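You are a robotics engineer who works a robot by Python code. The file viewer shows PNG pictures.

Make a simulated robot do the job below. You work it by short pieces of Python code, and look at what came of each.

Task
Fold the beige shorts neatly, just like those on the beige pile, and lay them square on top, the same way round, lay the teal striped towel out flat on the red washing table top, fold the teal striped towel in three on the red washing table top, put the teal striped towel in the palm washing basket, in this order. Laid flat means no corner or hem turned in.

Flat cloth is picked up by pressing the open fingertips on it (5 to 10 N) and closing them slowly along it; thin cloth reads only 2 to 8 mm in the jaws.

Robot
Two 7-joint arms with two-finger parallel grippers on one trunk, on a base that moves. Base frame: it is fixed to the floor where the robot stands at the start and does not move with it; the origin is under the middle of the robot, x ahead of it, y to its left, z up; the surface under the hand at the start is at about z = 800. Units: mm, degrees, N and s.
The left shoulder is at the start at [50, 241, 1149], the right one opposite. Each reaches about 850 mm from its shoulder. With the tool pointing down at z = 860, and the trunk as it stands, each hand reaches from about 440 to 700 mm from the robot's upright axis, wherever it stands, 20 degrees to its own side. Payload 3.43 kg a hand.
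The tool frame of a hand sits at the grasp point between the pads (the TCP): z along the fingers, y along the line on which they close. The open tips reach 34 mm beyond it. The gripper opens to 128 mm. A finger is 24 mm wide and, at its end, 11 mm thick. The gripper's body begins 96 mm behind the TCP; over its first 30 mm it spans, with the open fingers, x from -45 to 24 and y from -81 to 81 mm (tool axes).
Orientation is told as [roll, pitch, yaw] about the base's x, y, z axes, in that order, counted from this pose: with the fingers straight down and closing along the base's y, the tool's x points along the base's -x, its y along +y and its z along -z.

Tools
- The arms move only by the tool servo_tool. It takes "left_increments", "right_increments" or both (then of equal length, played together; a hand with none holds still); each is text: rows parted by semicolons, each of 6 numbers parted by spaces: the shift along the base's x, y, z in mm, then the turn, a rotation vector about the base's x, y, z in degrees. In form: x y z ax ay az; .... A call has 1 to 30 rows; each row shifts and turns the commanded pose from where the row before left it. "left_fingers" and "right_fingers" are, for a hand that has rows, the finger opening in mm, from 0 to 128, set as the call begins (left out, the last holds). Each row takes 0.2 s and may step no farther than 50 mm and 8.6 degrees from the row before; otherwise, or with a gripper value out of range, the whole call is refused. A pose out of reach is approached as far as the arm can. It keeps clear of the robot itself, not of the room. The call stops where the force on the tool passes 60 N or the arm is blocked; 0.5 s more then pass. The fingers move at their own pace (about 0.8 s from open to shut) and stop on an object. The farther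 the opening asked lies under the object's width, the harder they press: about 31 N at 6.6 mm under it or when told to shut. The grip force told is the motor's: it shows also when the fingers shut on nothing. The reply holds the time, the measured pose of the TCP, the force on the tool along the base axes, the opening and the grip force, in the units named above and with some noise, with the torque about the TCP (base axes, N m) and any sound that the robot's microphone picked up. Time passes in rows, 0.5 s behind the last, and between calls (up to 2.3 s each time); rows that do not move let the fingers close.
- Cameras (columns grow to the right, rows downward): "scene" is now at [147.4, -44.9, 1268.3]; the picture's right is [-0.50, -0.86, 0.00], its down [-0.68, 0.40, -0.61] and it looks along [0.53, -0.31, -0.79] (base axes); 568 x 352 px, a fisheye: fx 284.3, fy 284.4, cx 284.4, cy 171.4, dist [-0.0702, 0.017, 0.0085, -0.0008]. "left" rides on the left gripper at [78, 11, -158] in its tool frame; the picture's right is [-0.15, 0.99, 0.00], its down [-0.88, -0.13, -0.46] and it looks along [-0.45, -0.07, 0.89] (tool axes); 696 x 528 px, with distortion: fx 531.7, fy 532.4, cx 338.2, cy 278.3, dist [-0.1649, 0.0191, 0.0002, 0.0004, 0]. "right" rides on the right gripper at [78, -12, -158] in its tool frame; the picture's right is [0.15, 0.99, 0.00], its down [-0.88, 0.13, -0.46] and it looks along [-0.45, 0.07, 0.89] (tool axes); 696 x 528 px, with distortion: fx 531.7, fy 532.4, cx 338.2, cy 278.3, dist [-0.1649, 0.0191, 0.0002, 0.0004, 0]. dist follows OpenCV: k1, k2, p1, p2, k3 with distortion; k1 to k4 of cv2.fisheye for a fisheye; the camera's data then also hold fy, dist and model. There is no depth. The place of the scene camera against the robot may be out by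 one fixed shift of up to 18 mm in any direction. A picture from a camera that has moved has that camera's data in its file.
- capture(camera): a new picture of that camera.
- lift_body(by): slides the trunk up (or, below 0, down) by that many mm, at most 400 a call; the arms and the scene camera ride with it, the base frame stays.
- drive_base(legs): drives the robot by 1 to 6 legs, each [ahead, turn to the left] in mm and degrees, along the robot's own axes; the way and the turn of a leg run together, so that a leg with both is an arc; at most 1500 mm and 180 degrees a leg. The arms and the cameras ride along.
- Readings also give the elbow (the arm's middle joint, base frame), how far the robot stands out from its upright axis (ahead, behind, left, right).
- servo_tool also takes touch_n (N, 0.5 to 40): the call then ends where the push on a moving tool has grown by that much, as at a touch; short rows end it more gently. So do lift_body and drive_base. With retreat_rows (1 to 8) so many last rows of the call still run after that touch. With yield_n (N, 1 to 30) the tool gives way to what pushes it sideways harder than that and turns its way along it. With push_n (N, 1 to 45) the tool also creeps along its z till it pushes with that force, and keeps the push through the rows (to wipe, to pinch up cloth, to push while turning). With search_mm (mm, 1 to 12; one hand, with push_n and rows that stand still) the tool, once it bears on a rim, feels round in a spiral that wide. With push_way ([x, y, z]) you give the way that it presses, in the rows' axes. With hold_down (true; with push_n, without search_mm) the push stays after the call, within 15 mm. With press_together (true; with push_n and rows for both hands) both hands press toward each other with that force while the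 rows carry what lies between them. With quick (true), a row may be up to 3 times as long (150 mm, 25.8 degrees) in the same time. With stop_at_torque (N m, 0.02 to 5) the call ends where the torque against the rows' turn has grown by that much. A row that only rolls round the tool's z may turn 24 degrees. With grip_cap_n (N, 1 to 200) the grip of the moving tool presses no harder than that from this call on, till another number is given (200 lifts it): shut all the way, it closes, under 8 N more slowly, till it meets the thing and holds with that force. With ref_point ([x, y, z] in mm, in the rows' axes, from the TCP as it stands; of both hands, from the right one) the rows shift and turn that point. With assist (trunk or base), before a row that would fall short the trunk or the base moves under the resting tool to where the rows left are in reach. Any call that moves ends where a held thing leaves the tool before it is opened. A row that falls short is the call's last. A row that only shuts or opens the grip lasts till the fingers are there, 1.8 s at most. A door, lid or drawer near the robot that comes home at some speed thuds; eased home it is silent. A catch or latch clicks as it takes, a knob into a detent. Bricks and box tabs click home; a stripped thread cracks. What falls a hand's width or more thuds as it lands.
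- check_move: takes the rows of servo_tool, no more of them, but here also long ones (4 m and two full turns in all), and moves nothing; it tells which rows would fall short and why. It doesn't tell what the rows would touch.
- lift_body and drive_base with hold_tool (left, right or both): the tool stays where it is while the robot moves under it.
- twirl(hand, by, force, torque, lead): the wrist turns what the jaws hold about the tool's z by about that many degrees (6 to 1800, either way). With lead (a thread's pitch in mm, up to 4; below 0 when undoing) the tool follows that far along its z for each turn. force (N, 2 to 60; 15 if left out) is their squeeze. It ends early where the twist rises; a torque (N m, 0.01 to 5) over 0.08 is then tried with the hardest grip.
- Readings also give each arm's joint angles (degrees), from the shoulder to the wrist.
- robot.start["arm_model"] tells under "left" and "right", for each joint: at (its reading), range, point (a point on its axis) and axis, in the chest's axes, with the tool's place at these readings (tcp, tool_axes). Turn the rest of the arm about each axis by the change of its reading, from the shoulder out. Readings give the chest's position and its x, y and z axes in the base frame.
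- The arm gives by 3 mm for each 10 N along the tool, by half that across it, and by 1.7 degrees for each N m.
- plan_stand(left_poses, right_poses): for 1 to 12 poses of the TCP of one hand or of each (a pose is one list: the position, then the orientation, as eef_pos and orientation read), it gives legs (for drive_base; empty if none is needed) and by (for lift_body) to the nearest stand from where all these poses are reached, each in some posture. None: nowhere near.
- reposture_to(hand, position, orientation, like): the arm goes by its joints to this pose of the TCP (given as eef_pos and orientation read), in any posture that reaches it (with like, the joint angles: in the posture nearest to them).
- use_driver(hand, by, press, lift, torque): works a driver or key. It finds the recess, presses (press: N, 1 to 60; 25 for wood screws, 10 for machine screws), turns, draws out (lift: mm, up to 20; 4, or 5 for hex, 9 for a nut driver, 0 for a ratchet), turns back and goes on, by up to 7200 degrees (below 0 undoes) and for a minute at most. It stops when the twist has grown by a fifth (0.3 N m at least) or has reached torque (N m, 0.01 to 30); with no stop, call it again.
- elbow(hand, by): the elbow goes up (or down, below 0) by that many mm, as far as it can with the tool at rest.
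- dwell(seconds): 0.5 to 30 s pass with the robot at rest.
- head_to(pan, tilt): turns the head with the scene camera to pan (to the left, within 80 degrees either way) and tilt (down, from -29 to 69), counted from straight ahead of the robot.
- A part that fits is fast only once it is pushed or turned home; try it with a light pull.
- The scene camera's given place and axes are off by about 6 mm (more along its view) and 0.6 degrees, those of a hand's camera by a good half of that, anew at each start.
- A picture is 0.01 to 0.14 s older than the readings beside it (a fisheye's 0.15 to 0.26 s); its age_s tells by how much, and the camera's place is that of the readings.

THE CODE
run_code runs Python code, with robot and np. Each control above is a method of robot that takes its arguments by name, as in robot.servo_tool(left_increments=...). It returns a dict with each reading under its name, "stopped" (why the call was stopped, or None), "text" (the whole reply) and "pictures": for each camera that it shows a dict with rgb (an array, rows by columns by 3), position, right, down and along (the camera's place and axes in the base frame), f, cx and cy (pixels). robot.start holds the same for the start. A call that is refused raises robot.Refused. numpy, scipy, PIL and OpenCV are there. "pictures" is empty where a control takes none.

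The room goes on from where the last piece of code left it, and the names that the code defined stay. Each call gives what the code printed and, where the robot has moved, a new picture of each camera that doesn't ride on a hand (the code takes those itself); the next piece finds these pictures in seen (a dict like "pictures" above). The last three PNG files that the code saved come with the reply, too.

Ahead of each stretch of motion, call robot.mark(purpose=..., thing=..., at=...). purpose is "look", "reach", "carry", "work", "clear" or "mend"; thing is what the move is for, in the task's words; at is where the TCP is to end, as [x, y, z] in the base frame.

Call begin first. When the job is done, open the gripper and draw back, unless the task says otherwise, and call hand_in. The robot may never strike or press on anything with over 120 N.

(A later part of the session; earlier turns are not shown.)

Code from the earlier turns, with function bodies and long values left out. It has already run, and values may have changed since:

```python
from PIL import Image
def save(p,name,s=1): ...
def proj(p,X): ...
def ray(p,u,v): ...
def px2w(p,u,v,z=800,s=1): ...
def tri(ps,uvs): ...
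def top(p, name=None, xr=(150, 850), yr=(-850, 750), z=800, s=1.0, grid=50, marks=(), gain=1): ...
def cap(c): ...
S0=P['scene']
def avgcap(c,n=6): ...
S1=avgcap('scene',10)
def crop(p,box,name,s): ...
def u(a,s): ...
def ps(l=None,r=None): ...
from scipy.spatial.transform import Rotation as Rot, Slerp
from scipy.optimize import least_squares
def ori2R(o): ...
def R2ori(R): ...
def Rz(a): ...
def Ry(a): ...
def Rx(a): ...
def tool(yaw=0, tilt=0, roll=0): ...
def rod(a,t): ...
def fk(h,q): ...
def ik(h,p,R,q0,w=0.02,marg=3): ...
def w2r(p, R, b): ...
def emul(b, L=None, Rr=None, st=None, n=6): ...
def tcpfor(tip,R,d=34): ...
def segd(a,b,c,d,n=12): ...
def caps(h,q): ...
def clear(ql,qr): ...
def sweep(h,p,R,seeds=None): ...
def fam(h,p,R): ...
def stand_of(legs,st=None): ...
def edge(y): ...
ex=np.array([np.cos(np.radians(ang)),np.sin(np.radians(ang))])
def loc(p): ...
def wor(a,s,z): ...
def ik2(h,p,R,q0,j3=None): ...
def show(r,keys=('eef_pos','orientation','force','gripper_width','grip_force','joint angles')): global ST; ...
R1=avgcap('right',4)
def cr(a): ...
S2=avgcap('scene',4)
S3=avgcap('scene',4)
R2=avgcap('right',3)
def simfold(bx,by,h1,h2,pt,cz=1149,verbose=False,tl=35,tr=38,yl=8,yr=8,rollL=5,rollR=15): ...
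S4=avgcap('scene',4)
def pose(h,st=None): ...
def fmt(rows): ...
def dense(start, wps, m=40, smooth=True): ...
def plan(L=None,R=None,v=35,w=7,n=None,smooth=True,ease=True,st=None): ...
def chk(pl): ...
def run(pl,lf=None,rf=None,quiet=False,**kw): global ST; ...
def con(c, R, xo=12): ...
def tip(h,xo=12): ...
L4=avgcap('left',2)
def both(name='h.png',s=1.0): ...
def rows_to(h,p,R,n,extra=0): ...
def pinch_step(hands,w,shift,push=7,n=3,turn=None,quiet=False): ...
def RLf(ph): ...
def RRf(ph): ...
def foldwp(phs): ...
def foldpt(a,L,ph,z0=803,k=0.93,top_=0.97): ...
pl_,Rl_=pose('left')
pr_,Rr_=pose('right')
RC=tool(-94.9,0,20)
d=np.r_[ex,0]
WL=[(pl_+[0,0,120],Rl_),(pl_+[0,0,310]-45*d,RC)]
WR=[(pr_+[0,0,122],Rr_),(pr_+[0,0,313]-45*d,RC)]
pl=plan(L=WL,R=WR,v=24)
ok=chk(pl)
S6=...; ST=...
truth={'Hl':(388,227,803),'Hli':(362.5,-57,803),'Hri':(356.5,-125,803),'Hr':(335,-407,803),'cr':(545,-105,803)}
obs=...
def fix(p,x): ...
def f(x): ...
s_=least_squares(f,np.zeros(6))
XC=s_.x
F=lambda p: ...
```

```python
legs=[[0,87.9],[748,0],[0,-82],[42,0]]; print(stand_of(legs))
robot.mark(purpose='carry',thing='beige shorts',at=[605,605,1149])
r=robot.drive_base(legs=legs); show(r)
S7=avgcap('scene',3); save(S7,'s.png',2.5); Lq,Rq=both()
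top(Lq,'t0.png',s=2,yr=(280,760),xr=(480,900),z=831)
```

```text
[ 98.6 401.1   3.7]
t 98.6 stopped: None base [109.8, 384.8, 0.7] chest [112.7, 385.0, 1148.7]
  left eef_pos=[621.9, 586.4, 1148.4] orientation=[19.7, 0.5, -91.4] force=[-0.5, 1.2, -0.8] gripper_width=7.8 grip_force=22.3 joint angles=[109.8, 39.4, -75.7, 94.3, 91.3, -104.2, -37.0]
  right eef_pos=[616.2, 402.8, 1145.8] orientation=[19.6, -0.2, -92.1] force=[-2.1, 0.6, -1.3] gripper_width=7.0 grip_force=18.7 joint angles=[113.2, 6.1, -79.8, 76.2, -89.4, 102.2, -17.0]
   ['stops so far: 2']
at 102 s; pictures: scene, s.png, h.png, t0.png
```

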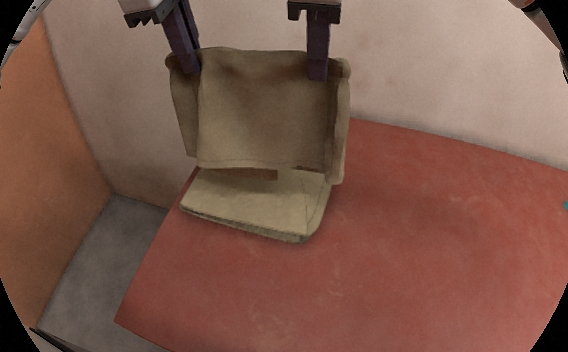

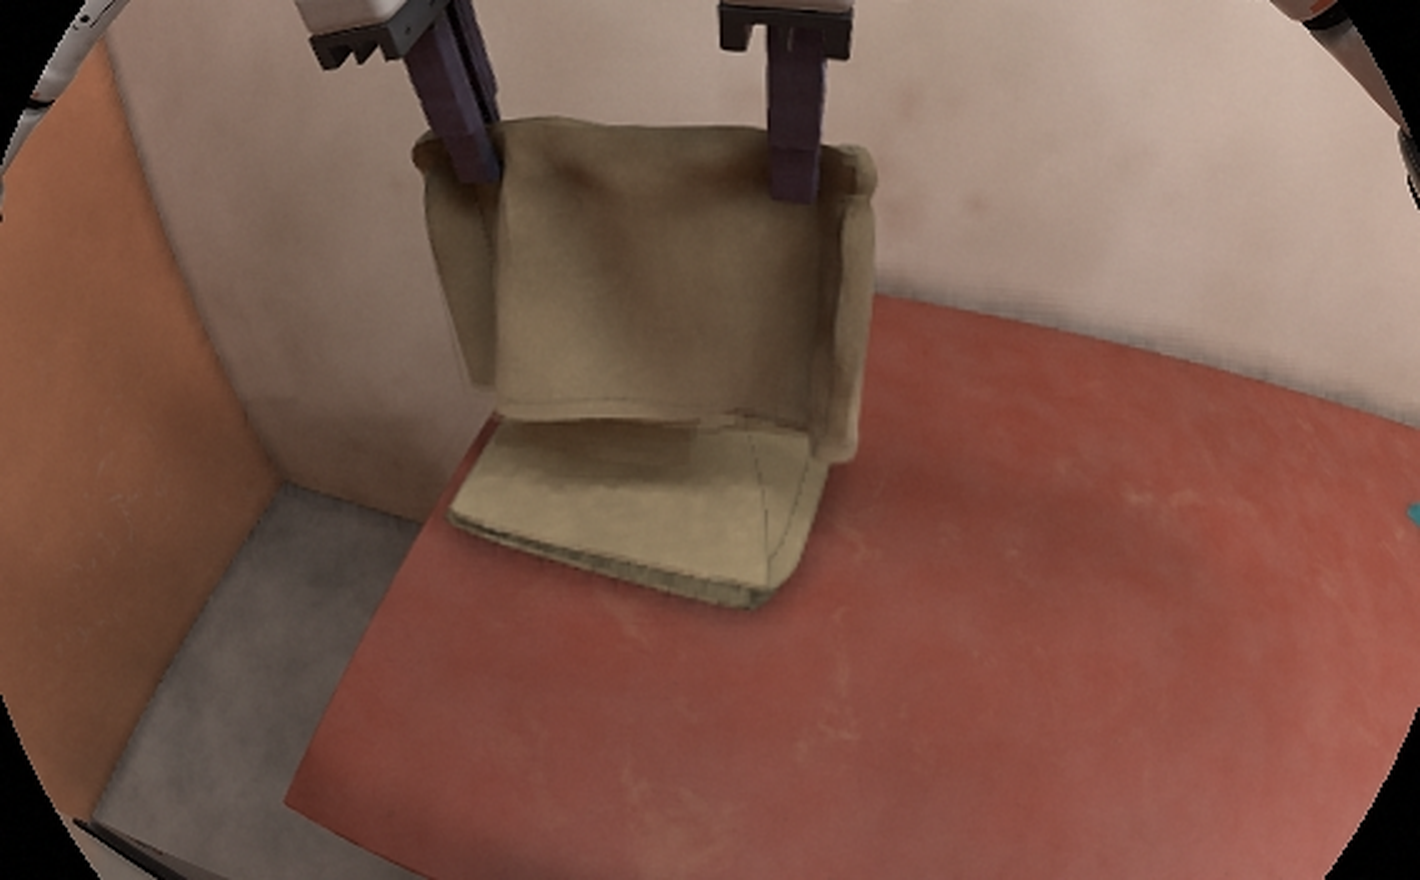

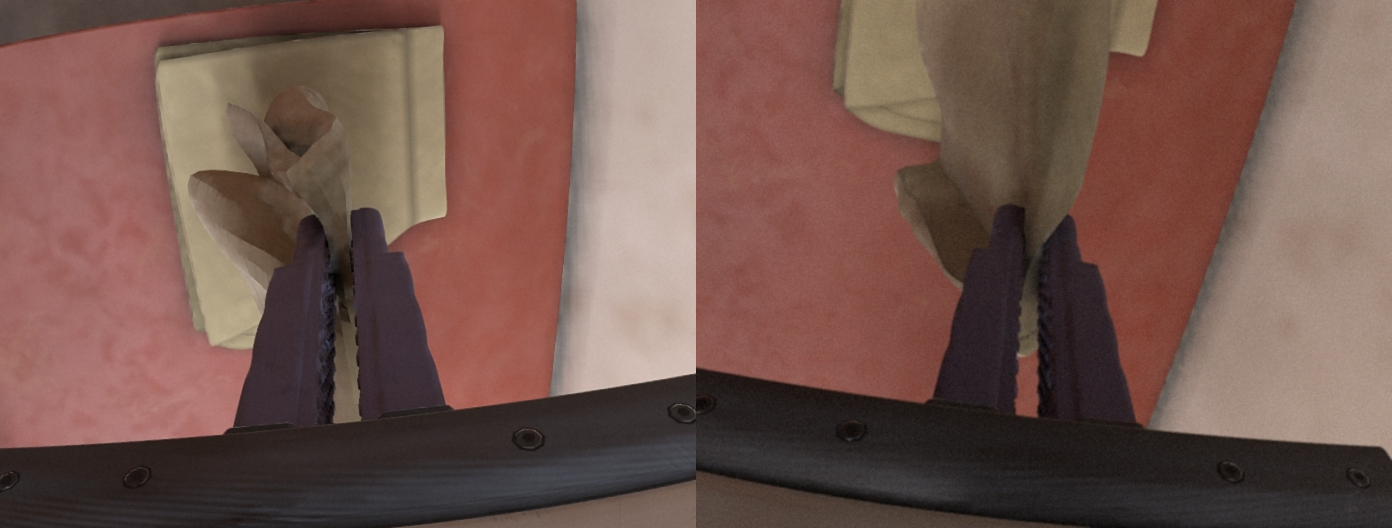

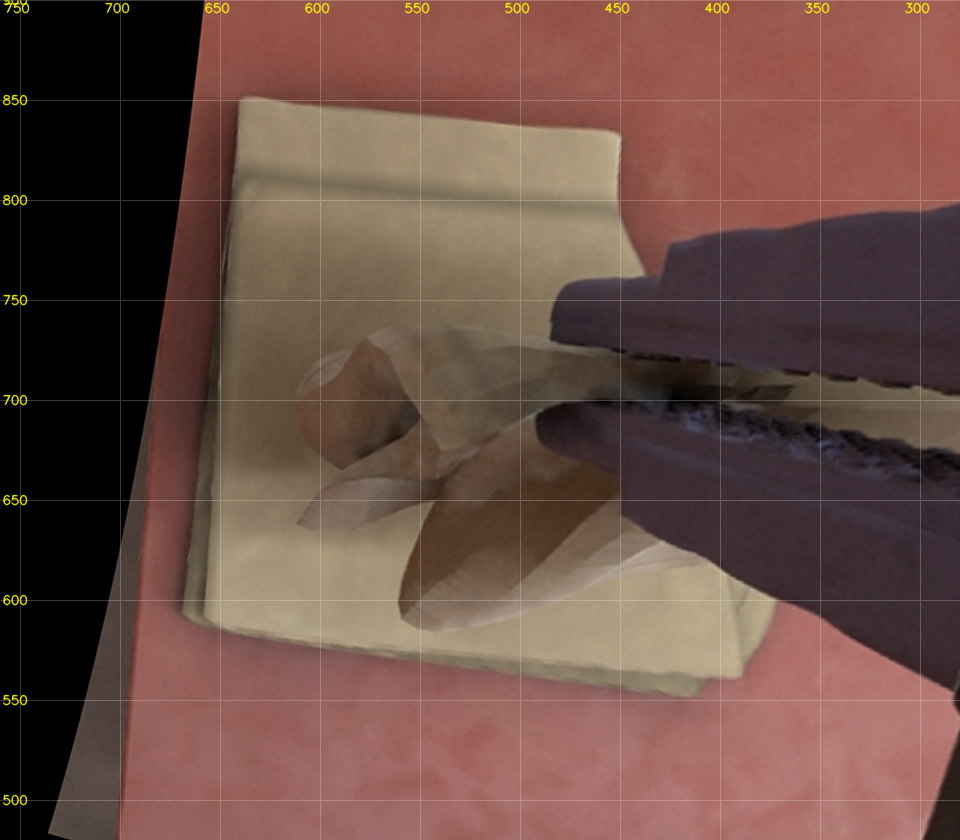

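```python
def atx(p,uv,x):
    d=ray(p,*uv); return (p['position']+d*(x-p['position'][0])/d[0]).round()
print(tip('left',0),tip('right',0))
print('waist end',atx(F(S7),u((660,445),2.5),645),'hem',atx(F(S7),u((600,420),2.5),605),atx(F(S7),u((495,415),2.5),590),'apex',atx(F(S7),u((700,130),2.5),618),atx(F(S7),u((415,155),2.5),625),atx(F(S7),u((875,175),2.5),615))
N0=np.array([589,658.]); pa=np.radians(-4.5); px_=np.array([np.cos(pa),np.sin(pa)]); py_=np.array([-px_[1],px_[0]])
def pw(a,t,h): return np.r_[N0+a*px_+t*py_,832+h]
def lay(pts):
    WL=[];WR=[]
    for a,h,ro in pts:
        R=tool(-94.5,0,ro); WL.append((con(pw(a,-50,h),R,0),R)); WR.append((con(pw(a,-235,h),R,0),R))
    return WL,WR
path=[(180,282,35),(305,262,46),(295,222,48),(238,178,50),(170,124,52),(102,66,56),(45,20,60)]
WL,WR=lay(path); pl=plan(L=WL,R=WR,v=26); chk(pl)
b=(*ST['chest position'][:2],ST['robot x, y, heading'][2],ST['chest position'][2]); ql,qr=ST['left_joint angles'],ST['right_joint angles']
for a,c in zip(WL,WR):
    ql,el=ik2('left',*w2r(*a,b),ql); qr,er=ik2('right',*w2r(*c,b),qr); print(ql.round(),round(el),qr.round(),round(er),round(clear(ql,qr)),fk('left',ql)[2][3].round(),fk('right',qr)[2][3].round())
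```

```text
[ 633.4  586.4 1116.4] [ 627.6  402.3 1113.8]
waist end [645. 491. 883.] hem [605. 522. 944.] [590. 594. 952.] apex [ 618.  454. 1148.] [ 625.  630. 1132.] [ 615.  363. 1133.]
check: 25 rows: every row is in reach
[105.  36. -79.  82.  77. -85. -50.] 0 [ 112.    0.  -88.   62. -104.   88.  -24.] 0 28 [301. 409.  73.] [ 337. -222.  117.]
[100.  25. -82.  58.  68. -65. -59.] 0 [ 105.  -10.  -94.   32. -112.   69.  -38.] 0 28 [335. 353.  53.] [ 341. -165.   79.]
[ 96.  30. -83.  68.  63. -61. -51.] 0 [ 103.   -4.  -97.   47. -117.   68.  -26.] 0 28 [327. 378.  30.] [ 350. -197.   66.]
[ 91.  41. -85.  90.  53. -61. -38.] 0 [ 102.    3. -101.   72. -126.   73.   -7.] 0 28 [298. 429.   4.] [ 355. -237.   59.]
[ 83.  51. -86. 110.  39. -62. -24.] 0 [  98.    5. -105.   90. -134.   80.    9.] 0 28 [261. 468. -24.] [ 358. -250.   41.]
[ 71.  58. -90. 124.  18. -63. -10.] 0 [  93.    2. -111.  102. -145.   89.   25.] 0 28 [221. 495. -57.] [ 361. -236.    7.]
[ 60.  63. -94. 132.  -5. -65.   1.] 0 [  86.   -3. -118.  106. -153.   99.   36.] 0 28 [188. 507. -83.] [ 357. -206.  -32.]
at 103 s; pictures: scene
```

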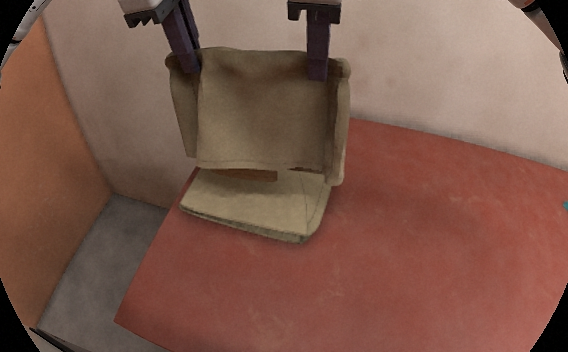

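```python
WL,WR=lay(path[:-1]); pl=plan(L=WL,R=WR,v=27)
robot.mark(purpose='carry',thing='beige shorts',at=WL[-1][0].round().tolist())
run(pl); Lq,Rq=both(); S8=avgcap('scene',2); crop(S8,(140,90,400,270),'c.png',5)
top(Lq,'t0.png',s=2,yr=(280,760),xr=(480,920),z=840)
```

```text
t 108.2 stopped: None base [110.0, 384.8, 0.7] chest [113.2, 385.0, 1148.1]
  left eef_pos=[658.7, 602.0, 916.6] orientation=[55.9, -0.1, -94.4] force=[2.5, 2.4, 4.3] gripper_width=7.8 grip_force=22.2 joint angles=[71.5, 58.3, -89.5, 124.5, 18.2, -63.0, -10.3]
  right eef_pos=[644.4, 418.1, 916.3] orientation=[56.0, 0.1, -94.4] force=[-1.8, 1.4, 0.3] gripper_width=7.0 grip_force=18.9 joint angles=[93.4, 2.3, -111.5, 101.7, -144.6, 88.9, 25.7]
   ["left joints allow a turn about the tool's z of: [200.0, -260.0]", "right joints allow a turn about the tool's z of: [160.0, -130.0]", 'stops so far: 2']
at 108 s; pictures: scene, h.png, c.png, t0.png
```

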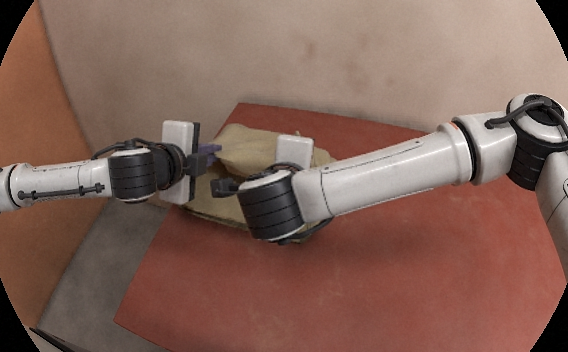

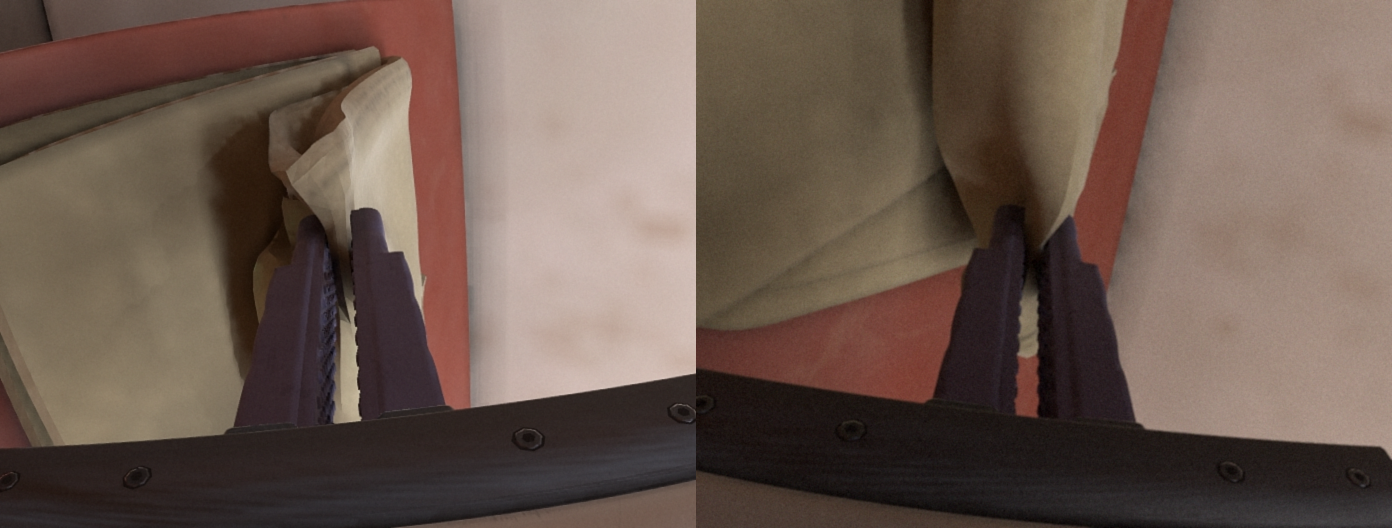

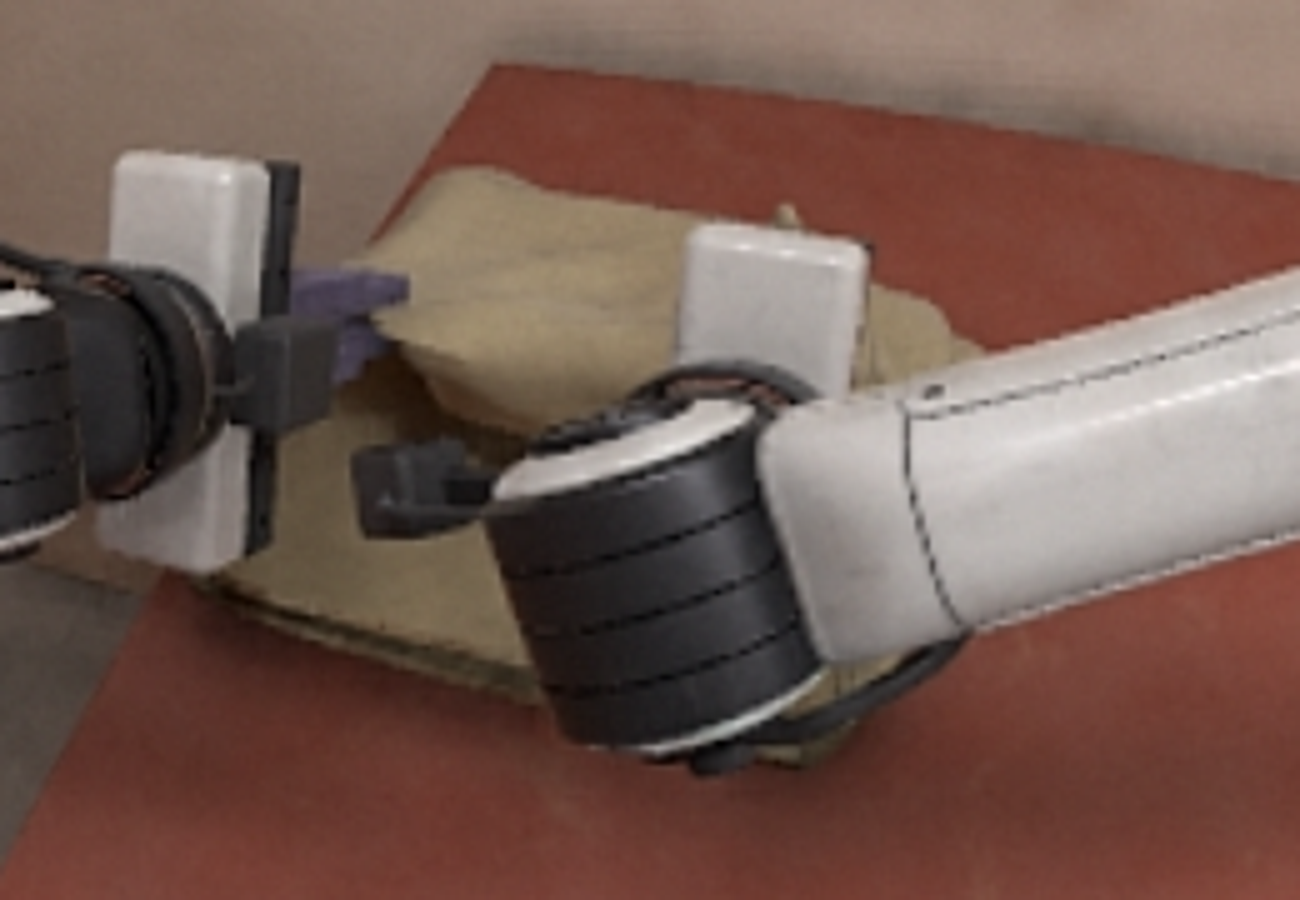

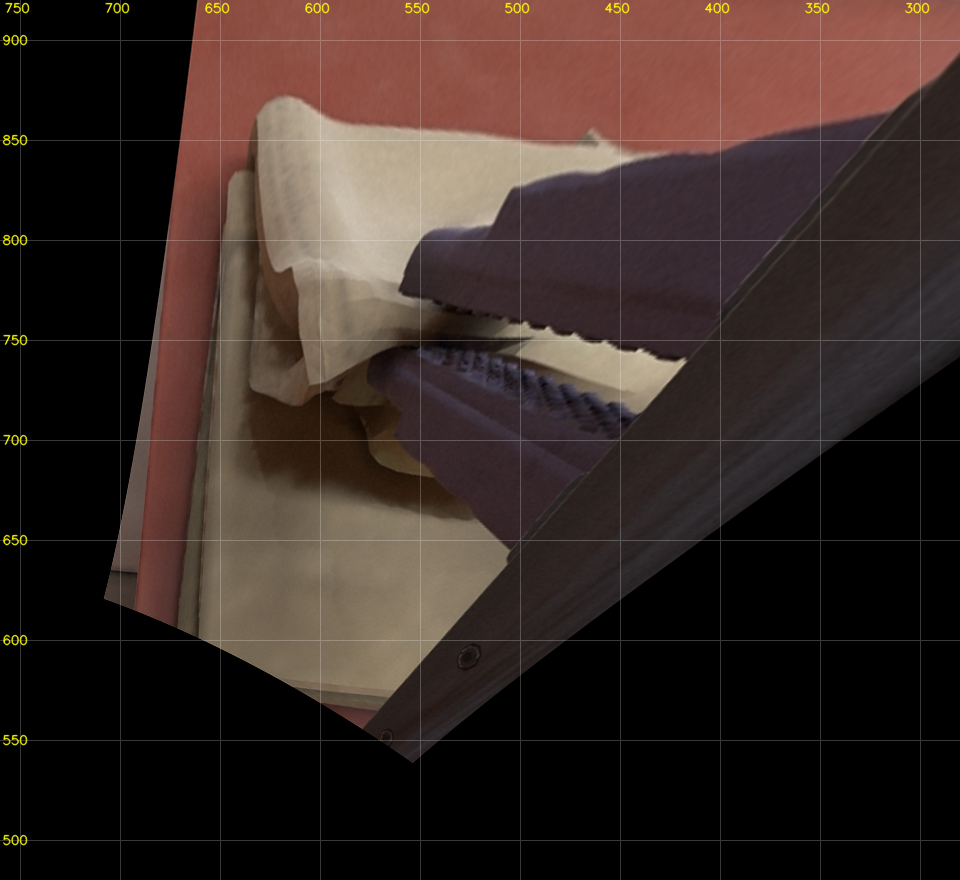

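```python
def lay(pts,t0=-47):
    WL=[];WR=[]
    for a,h,ro in pts:
        R=tool(-94.5,0,ro); WL.append((con(pw(a,t0,h),R,0),R)); WR.append((con(pw(a,t0-186,h),R,0),R))
    return WL,WR
WL,WR=lay([(66,40,60),(35,20,63)]); pl=plan(L=WL,R=WR,v=16)
robot.mark(purpose='carry',thing='beige shorts',at=WL[-1][0].round().tolist())
if chk(pl):
    run(pl); Lq,Rq=both(); S8=avgcap('scene',2); crop(S8,(140,90,400,270),'c.png',5)
    top(Lq,'t0.png',s=2,yr=(280,760),xr=(480,920),z=840)
```

```text
check: 7 rows: every row is in reach
t 110.2 stopped: None base [110.1, 384.8, 0.7] chest [113.2, 385.1, 1150.6]
  left eef_pos=[590.6, 610.5, 867.6] orientation=[63.2, 0.2, -94.7] force=[3.2, 1.4, 4.5] gripper_width=7.8 grip_force=22.4 joint angles=[55.7, 63.9, -94.9, 132.5, -13.2, -64.7, 4.3]
  right eef_pos=[575.8, 425.7, 867.8] orientation=[63.1, -0.1, -94.8] force=[-1.1, 3.6, 0.4] gripper_width=7.0 grip_force=19.0 joint angles=[90.5, -9.5, -124.4, 105.7, -148.9, 99.5, 44.9]
   ["left joints allow a turn about the tool's z of: [200.0, -270.0]", "right joints allow a turn about the tool's z of: [140.0, -50.0]", 'stops so far: 2']
at 110 s; pictures: scene, h.png, c.png, t0.png
```

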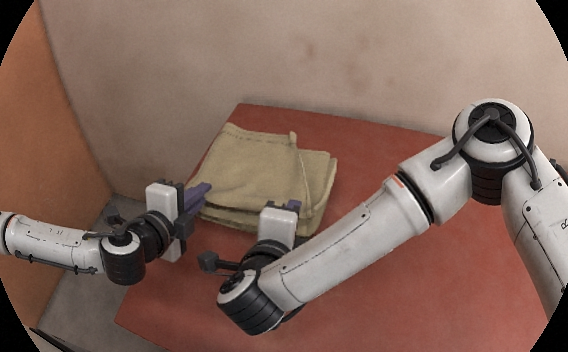

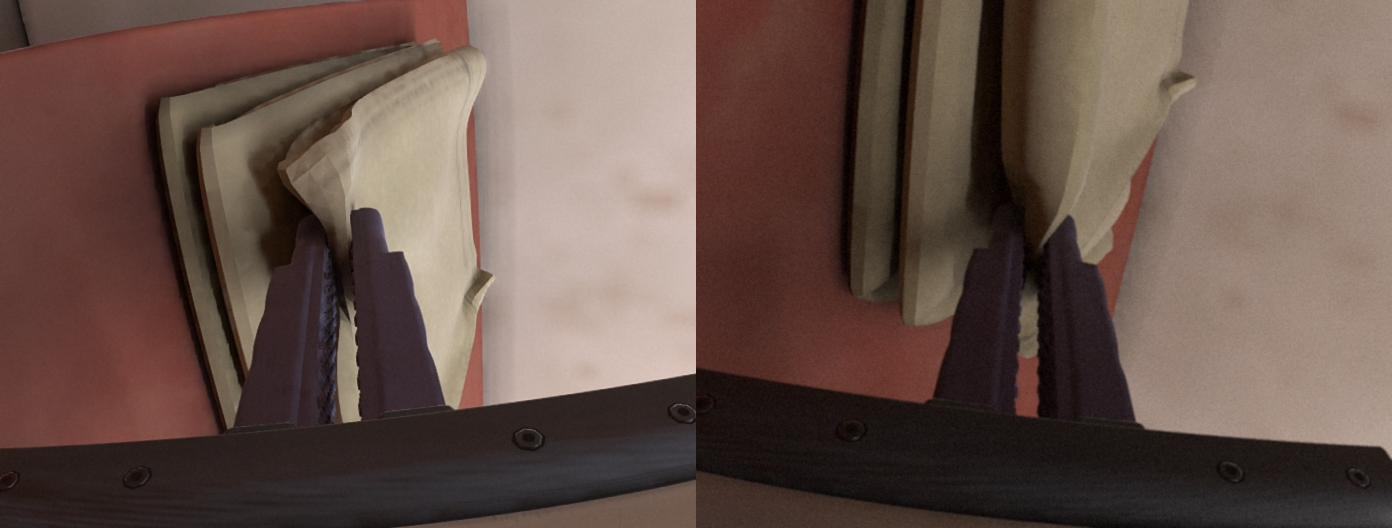

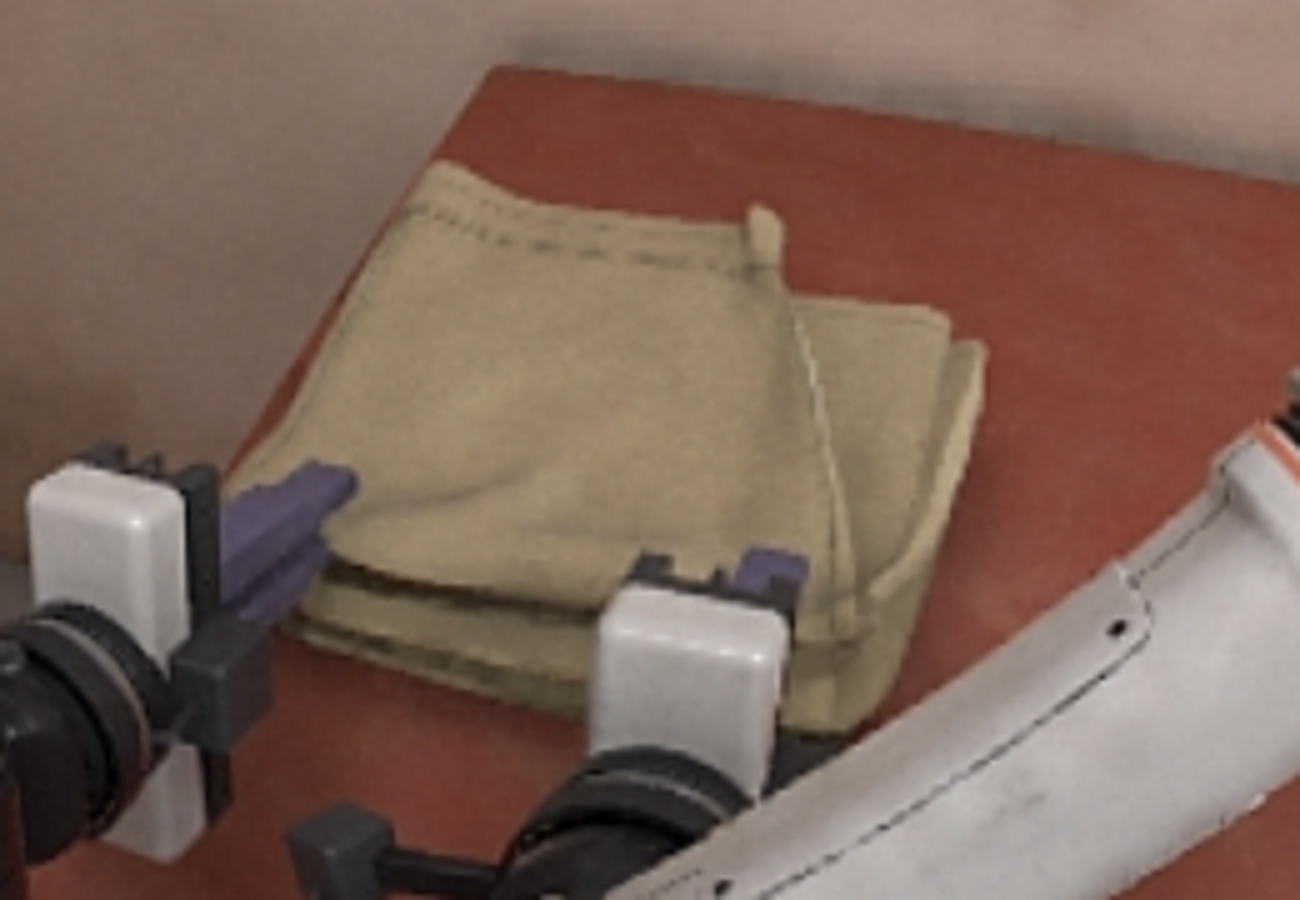

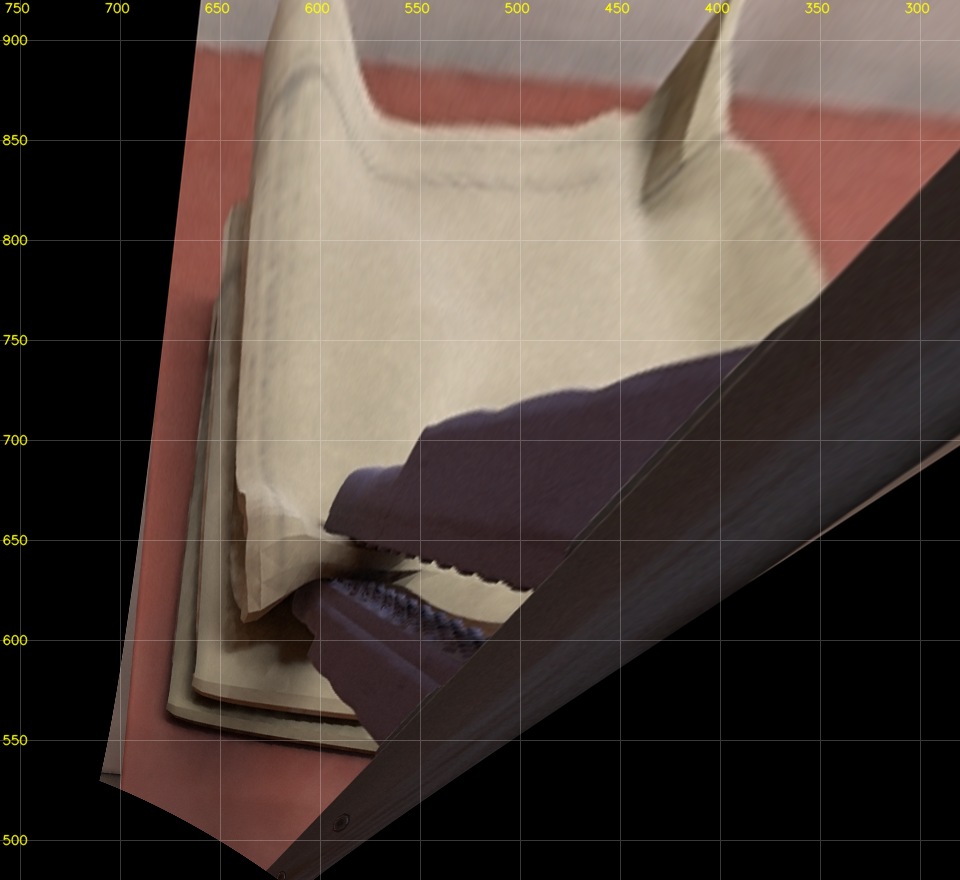

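```python
def c5(a): return (140+(a[0]+.5)/5-.5,90+(a[1]+.5)/5-.5)
def pl_loc(p): d=np.array(p[:2])-N0; return np.round([d@px_,d@py_])
for nm,a,z in [('apex',(500,600),852),('apex',(380,570),852),('waist',(620,214),843),('wr',(765,222),848),('wl',(440,162),858),('hem1',(948,315),838),('hem2',(985,343),832),('fold r',(860,635),855),('pile near',(480,672),830),('pile nr',(836,728),832)]:
    print(nm,pl_loc(px2w(F(S8),*c5(a),z=z)))
for nm,p in dict(nr=(562,388),wl=(851,639),wr=(833,450),hem1=(752,360),hem2=(733,341)).items(): print('pile',nm,pl_loc(p))
print(tri([F(S8),Lq],[c5((765,207)),(492,274)]),tri([Lq,Rq],[(492,274),(1193-696,76)]))
print(pl_loc(tip('left',0)),pl_loc(tip('right',0)))
```

```text
apex [   7. -130.]
apex [  8. -78.]
waist [ 260. -104.]
wr [ 264. -178.]
wl [265.  -3.]
hem1 [ 227. -276.]
hem2 [ 218. -296.]
fold r [  20. -266.]
pile near [ -14. -125.]
pile nr [  -7. -263.]
pile nr [  -6. -271.]
pile wl [263.   2.]
pile wr [ 260. -188.]
pile hem1 [ 186. -284.]
pile hem2 [ 168. -305.]
(array([828.8, 458.1, 863.1]), [1.2, 1.2]) (array([818.1, 464.1, 862.3]), [2.3, 2.3])
[ 36. -47.] [  35. -233.]
at 110 s; pictures: none, as the robot has not moved
```

```python
WL,WR=lay([(24,18,63)]); pl=plan(L=WL,R=WR,v=6)
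robot.mark(purpose='carry',thing='beige shorts',at=WL[-1][0].round().tolist())
if chk(pl):
    run(pl)
    pl_,Rl_=pose('left'); pr_,Rr_=pose('right')
    robot.mark(purpose='clear',thing='beige shorts',at=(pl_-50*Rl_[:,2]).round().tolist())
    up=np.zeros((2,6)); up[0,2]=3
    run({'left':up,'right':up},lf=26,rf=26); both('h1.png')
    pl_,Rl_=pose('left'); pr_,Rr_=pose('right'); bk=np.r_[-px_,0]
    pl=plan(L=[(pl_+45*bk+[0,0,6],tool(-94.5,0,58))],R=[(pr_+45*bk+[0,0,6],tool(-94.5,0,58))],v=14)
    if chk(pl): run(pl)
    Lq,Rq=both(); S8=avgcap('scene',4); crop(S8,(140,90,400,270),'c.png',5)
```

```text
check: 2 rows: every row is in reach
t 111.0 stopped: None base [110.0, 384.8, 0.7] chest [113.1, 385.0, 1150.6]
  left eef_pos=[579.1, 611.4, 865.5] orientation=[63.2, 0.1, -94.3] force=[3.1, 3.6, 3.5] gripper_width=7.8 grip_force=22.5 joint angles=[54.3, 64.5, -95.3, 134.1, -15.0, -66.2, 5.1]
  right eef_pos=[563.9, 426.4, 865.5] orientation=[62.9, 0.0, -94.5] force=[0.4, 2.4, 0.9] gripper_width=7.0 grip_force=18.4 joint angles=[89.9, -10.1, -124.5, 107.0, -148.9, 101.0, 45.9]
   ["left joints allow a turn about the tool's z of: [200.0, -270.0]", "right joints allow a turn about the tool's z of: [140.0, -40.0]", 'stops so far: 2']
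t 112.0 stopped: None base [110.0, 384.8, 0.7] chest [113.0, 384.9, 1150.6]
  left eef_pos=[578.5, 612.4, 869.1] orientation=[62.8, 0.0, -94.3] force=[2.7, 4.1, 4.4] gripper_width=25.5 grip_force=0.1 joint angles=[54.8, 65.1, -95.0, 134.7, -13.8, -66.1, 4.5]
  right eef_pos=[564.0, 425.7, 868.4] orientation=[62.9, -0.1, -94.5] force=[-1.3, 1.6, 1.2] gripper_width=26.0 grip_force=0.2 joint angles=[90.2, -9.9, -124.2, 107.4, -148.7, 101.1, 45.7]
   ["left joints allow a turn about the tool's z of: [200.0, -270.0]", "right joints allow a turn about the tool's z of: [140.0, -40.0]", 'stops so far: 2']
check: 5 rows: every row is in reach
t 113.5 stopped: None base [110.0, 384.8, 0.7] chest [113.1, 384.9, 1150.6]
  left eef_pos=[533.6, 615.7, 874.7] orientation=[57.9, -0.2, -94.6] force=[2.6, 1.0, 4.3] gripper_width=25.7 grip_force=0.0 joint angles=[54.0, 70.1, -95.2, 143.3, -9.4, -69.0, 1.8]
  right eef_pos=[519.3, 429.1, 874.5] orientation=[58.2, 0.2, -94.3] force=[-1.3, 1.1, 0.7] gripper_width=26.0 grip_force=0.0 joint angles=[89.7, -10.6, -119.8, 113.3, -144.0, 105.5, 46.8]
   ["left joints allow a turn about the tool's z of: [200.0, -270.0]", "right joints allow a turn about the tool's z of: [140.0, -50.0]", 'stops so far: 2']
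at 113 s; pictures: scene, h1.png, h.png, c.png
```

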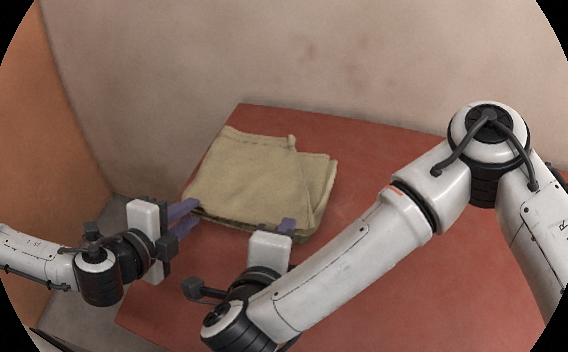

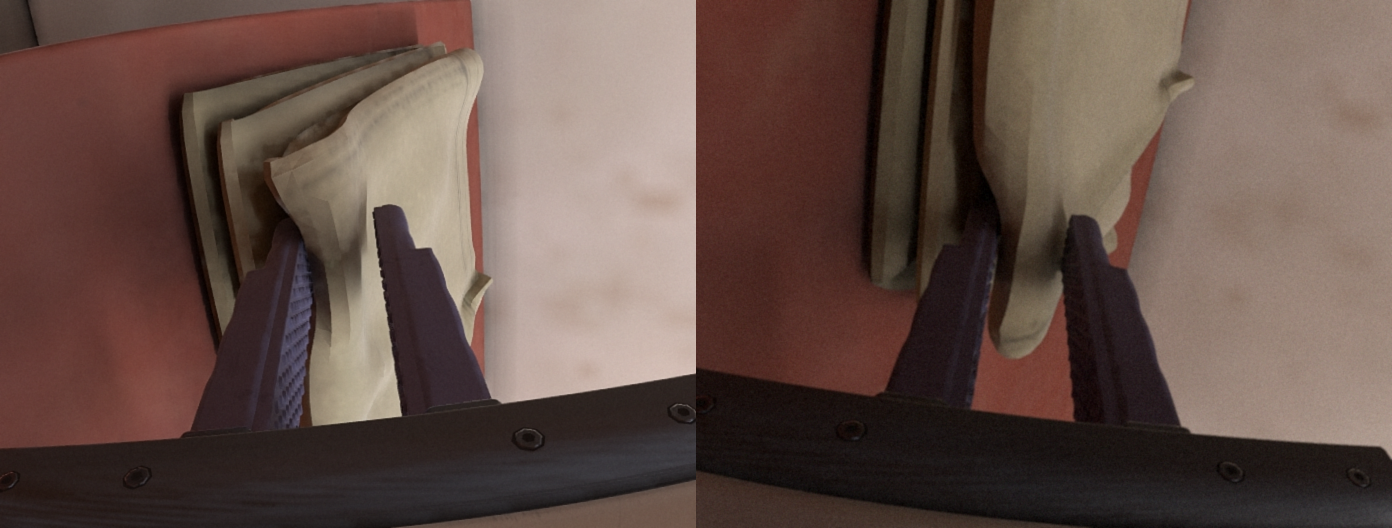

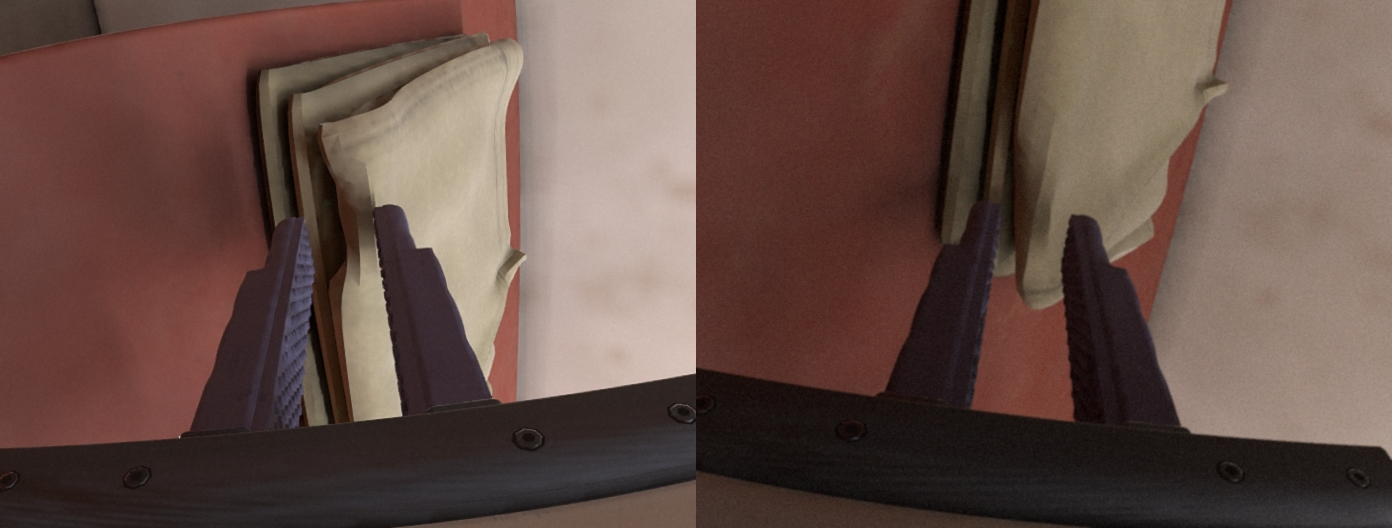

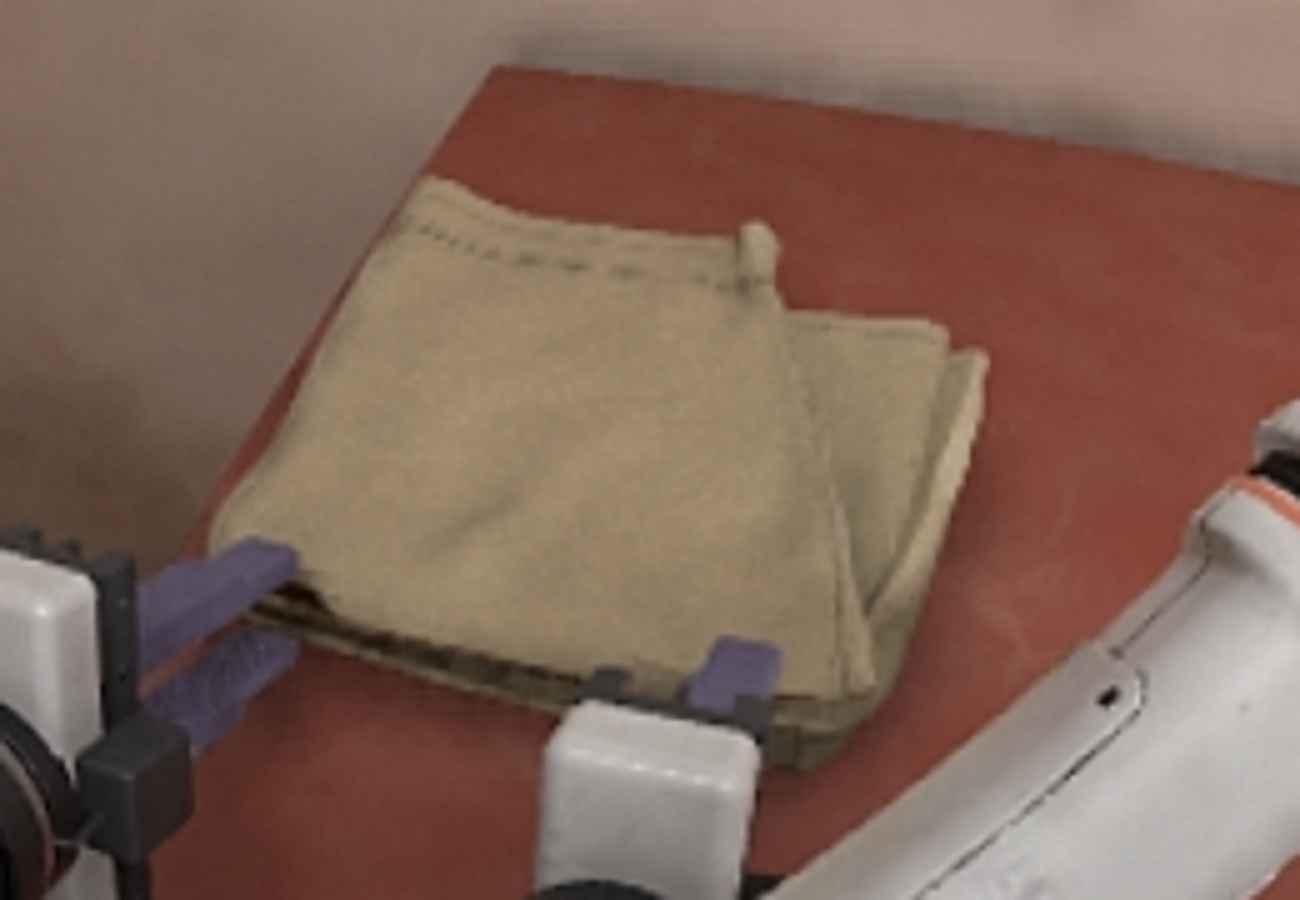

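```python
pl_,Rl_=pose('left'); pr_,Rr_=pose('right')
WL=[(np.array([535,615,950.]),tool(-80,0,35)),(np.array([570,570,1090.]),tool(-5,0,0))]
WR=[(np.array([520,400,950.]),tool(-80,0,35)),(np.array([540,170,1090.]),tool(-5,0,0))]
pl=plan(L=WL,R=WR,v=40,w=8)
robot.mark(purpose='clear',thing='beige shorts',at=WL[-1][0].round().tolist())
if chk(pl):
    run(pl,lf=100,rf=100)
    Lq=avgcap('left',2); top(Lq,'t0.png',s=2,yr=(280,760),xr=(500,920),z=843,marks=[(589,658),(562,388),(851,639),(833,450),(752,360),(733,341)])
    S8=avgcap('scene',4); top(F(S8),'t1.png',s=2,yr=(280,760),xr=(500,920),z=843,marks=[(589,658),(562,388),(851,639),(833,450),(752,360),(733,341)])
    a=Image.fromarray(S6['rgb']).crop((350,120,470,205)).resize((840,595),Image.BICUBIC); b_=Image.fromarray(S0['rgb']).crop((300,30,400,101)).resize((840,595),Image.BICUBIC)
    Image.fromarray(np.hstack([a,b_])).save('c.png')
```

```text
check: 15 rows: left hand would fall short: row 1, 2, 3, 4, 5 (row 1: joint 4 at its end (1 is at the shoulder); short by 5.0 mm and 2.0 degrees; another posture of the arm reaches the last pose; with assist the robot looks for a place from which the rows are in reach)
at 113 s; pictures: scene
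```

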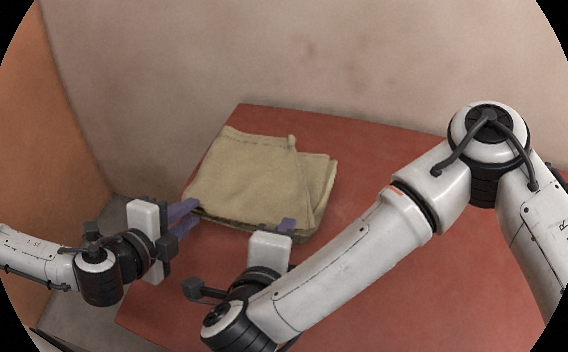

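```python
WL=[(np.array([542,612,915.]),tool(-90,0,35)),(np.array([555,600,990.]),tool(-55,0,12)),(np.array([570,570,1090.]),tool(-5,0,0))]
WR=[(np.array([525,410,915.]),tool(-90,0,35)),(np.array([530,320,990.]),tool(-55,0,12)),(np.array([540,170,1090.]),tool(-5,0,0))]
pl=plan(L=WL,R=WR,v=40,w=8)
if chk(pl):
    run(pl)
    Lq=avgcap('left',2); top(Lq,'t0.png',s=2,yr=(280,760),xr=(500,920),z=843,marks=[(589,658),(562,388),(851,639),(833,450),(752,360),(733,341)])
    S8=avgcap('scene',4); top(F(S8),'t1.png',s=2,yr=(280,760),xr=(500,920),z=843,marks=[(589,658),(562,388),(851,639),(833,450),(752,360),(733,341)])
    a=Image.fromarray(S6['rgb']).crop((350,120,470,205)).resize((840,595),Image.BICUBIC); b_=Image.fromarray(S0['rgb']).crop((300,30,400,101)).resize((840,595),Image.BICUBIC)
    Image.fromarray(np.hstack([a,b_])).save('c.png')
```

```text
check: 16 rows: every row is in reach
t 117.2 stopped: None base [110.0, 384.8, 0.7] chest [113.1, 385.0, 1148.7]
  left eef_pos=[570.0, 569.7, 1089.9] orientation=[0.4, 0.2, -5.1] force=[0.0, 1.2, 0.5] gripper_width=25.7 grip_force=0.1 joint angles=[112.1, 37.1, -88.3, 92.4, 108.6, -104.5, 52.1]
  right eef_pos=[539.9, 170.2, 1089.9] orientation=[0.1, -0.1, -4.9] force=[-0.1, -0.2, -1.0] gripper_width=26.0 grip_force=0.1 joint angles=[112.7, 47.1, -86.6, 102.2, -70.1, 105.9, -116.0]
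   ["left joints allow a turn about the tool's z of: [220.0, -120.0]", "right joints allow a turn about the tool's z of: [310.0, -60.0]", 'stops so far: 2']
at 117 s; pictures: scene, t0.png, t1.png, c.png
```

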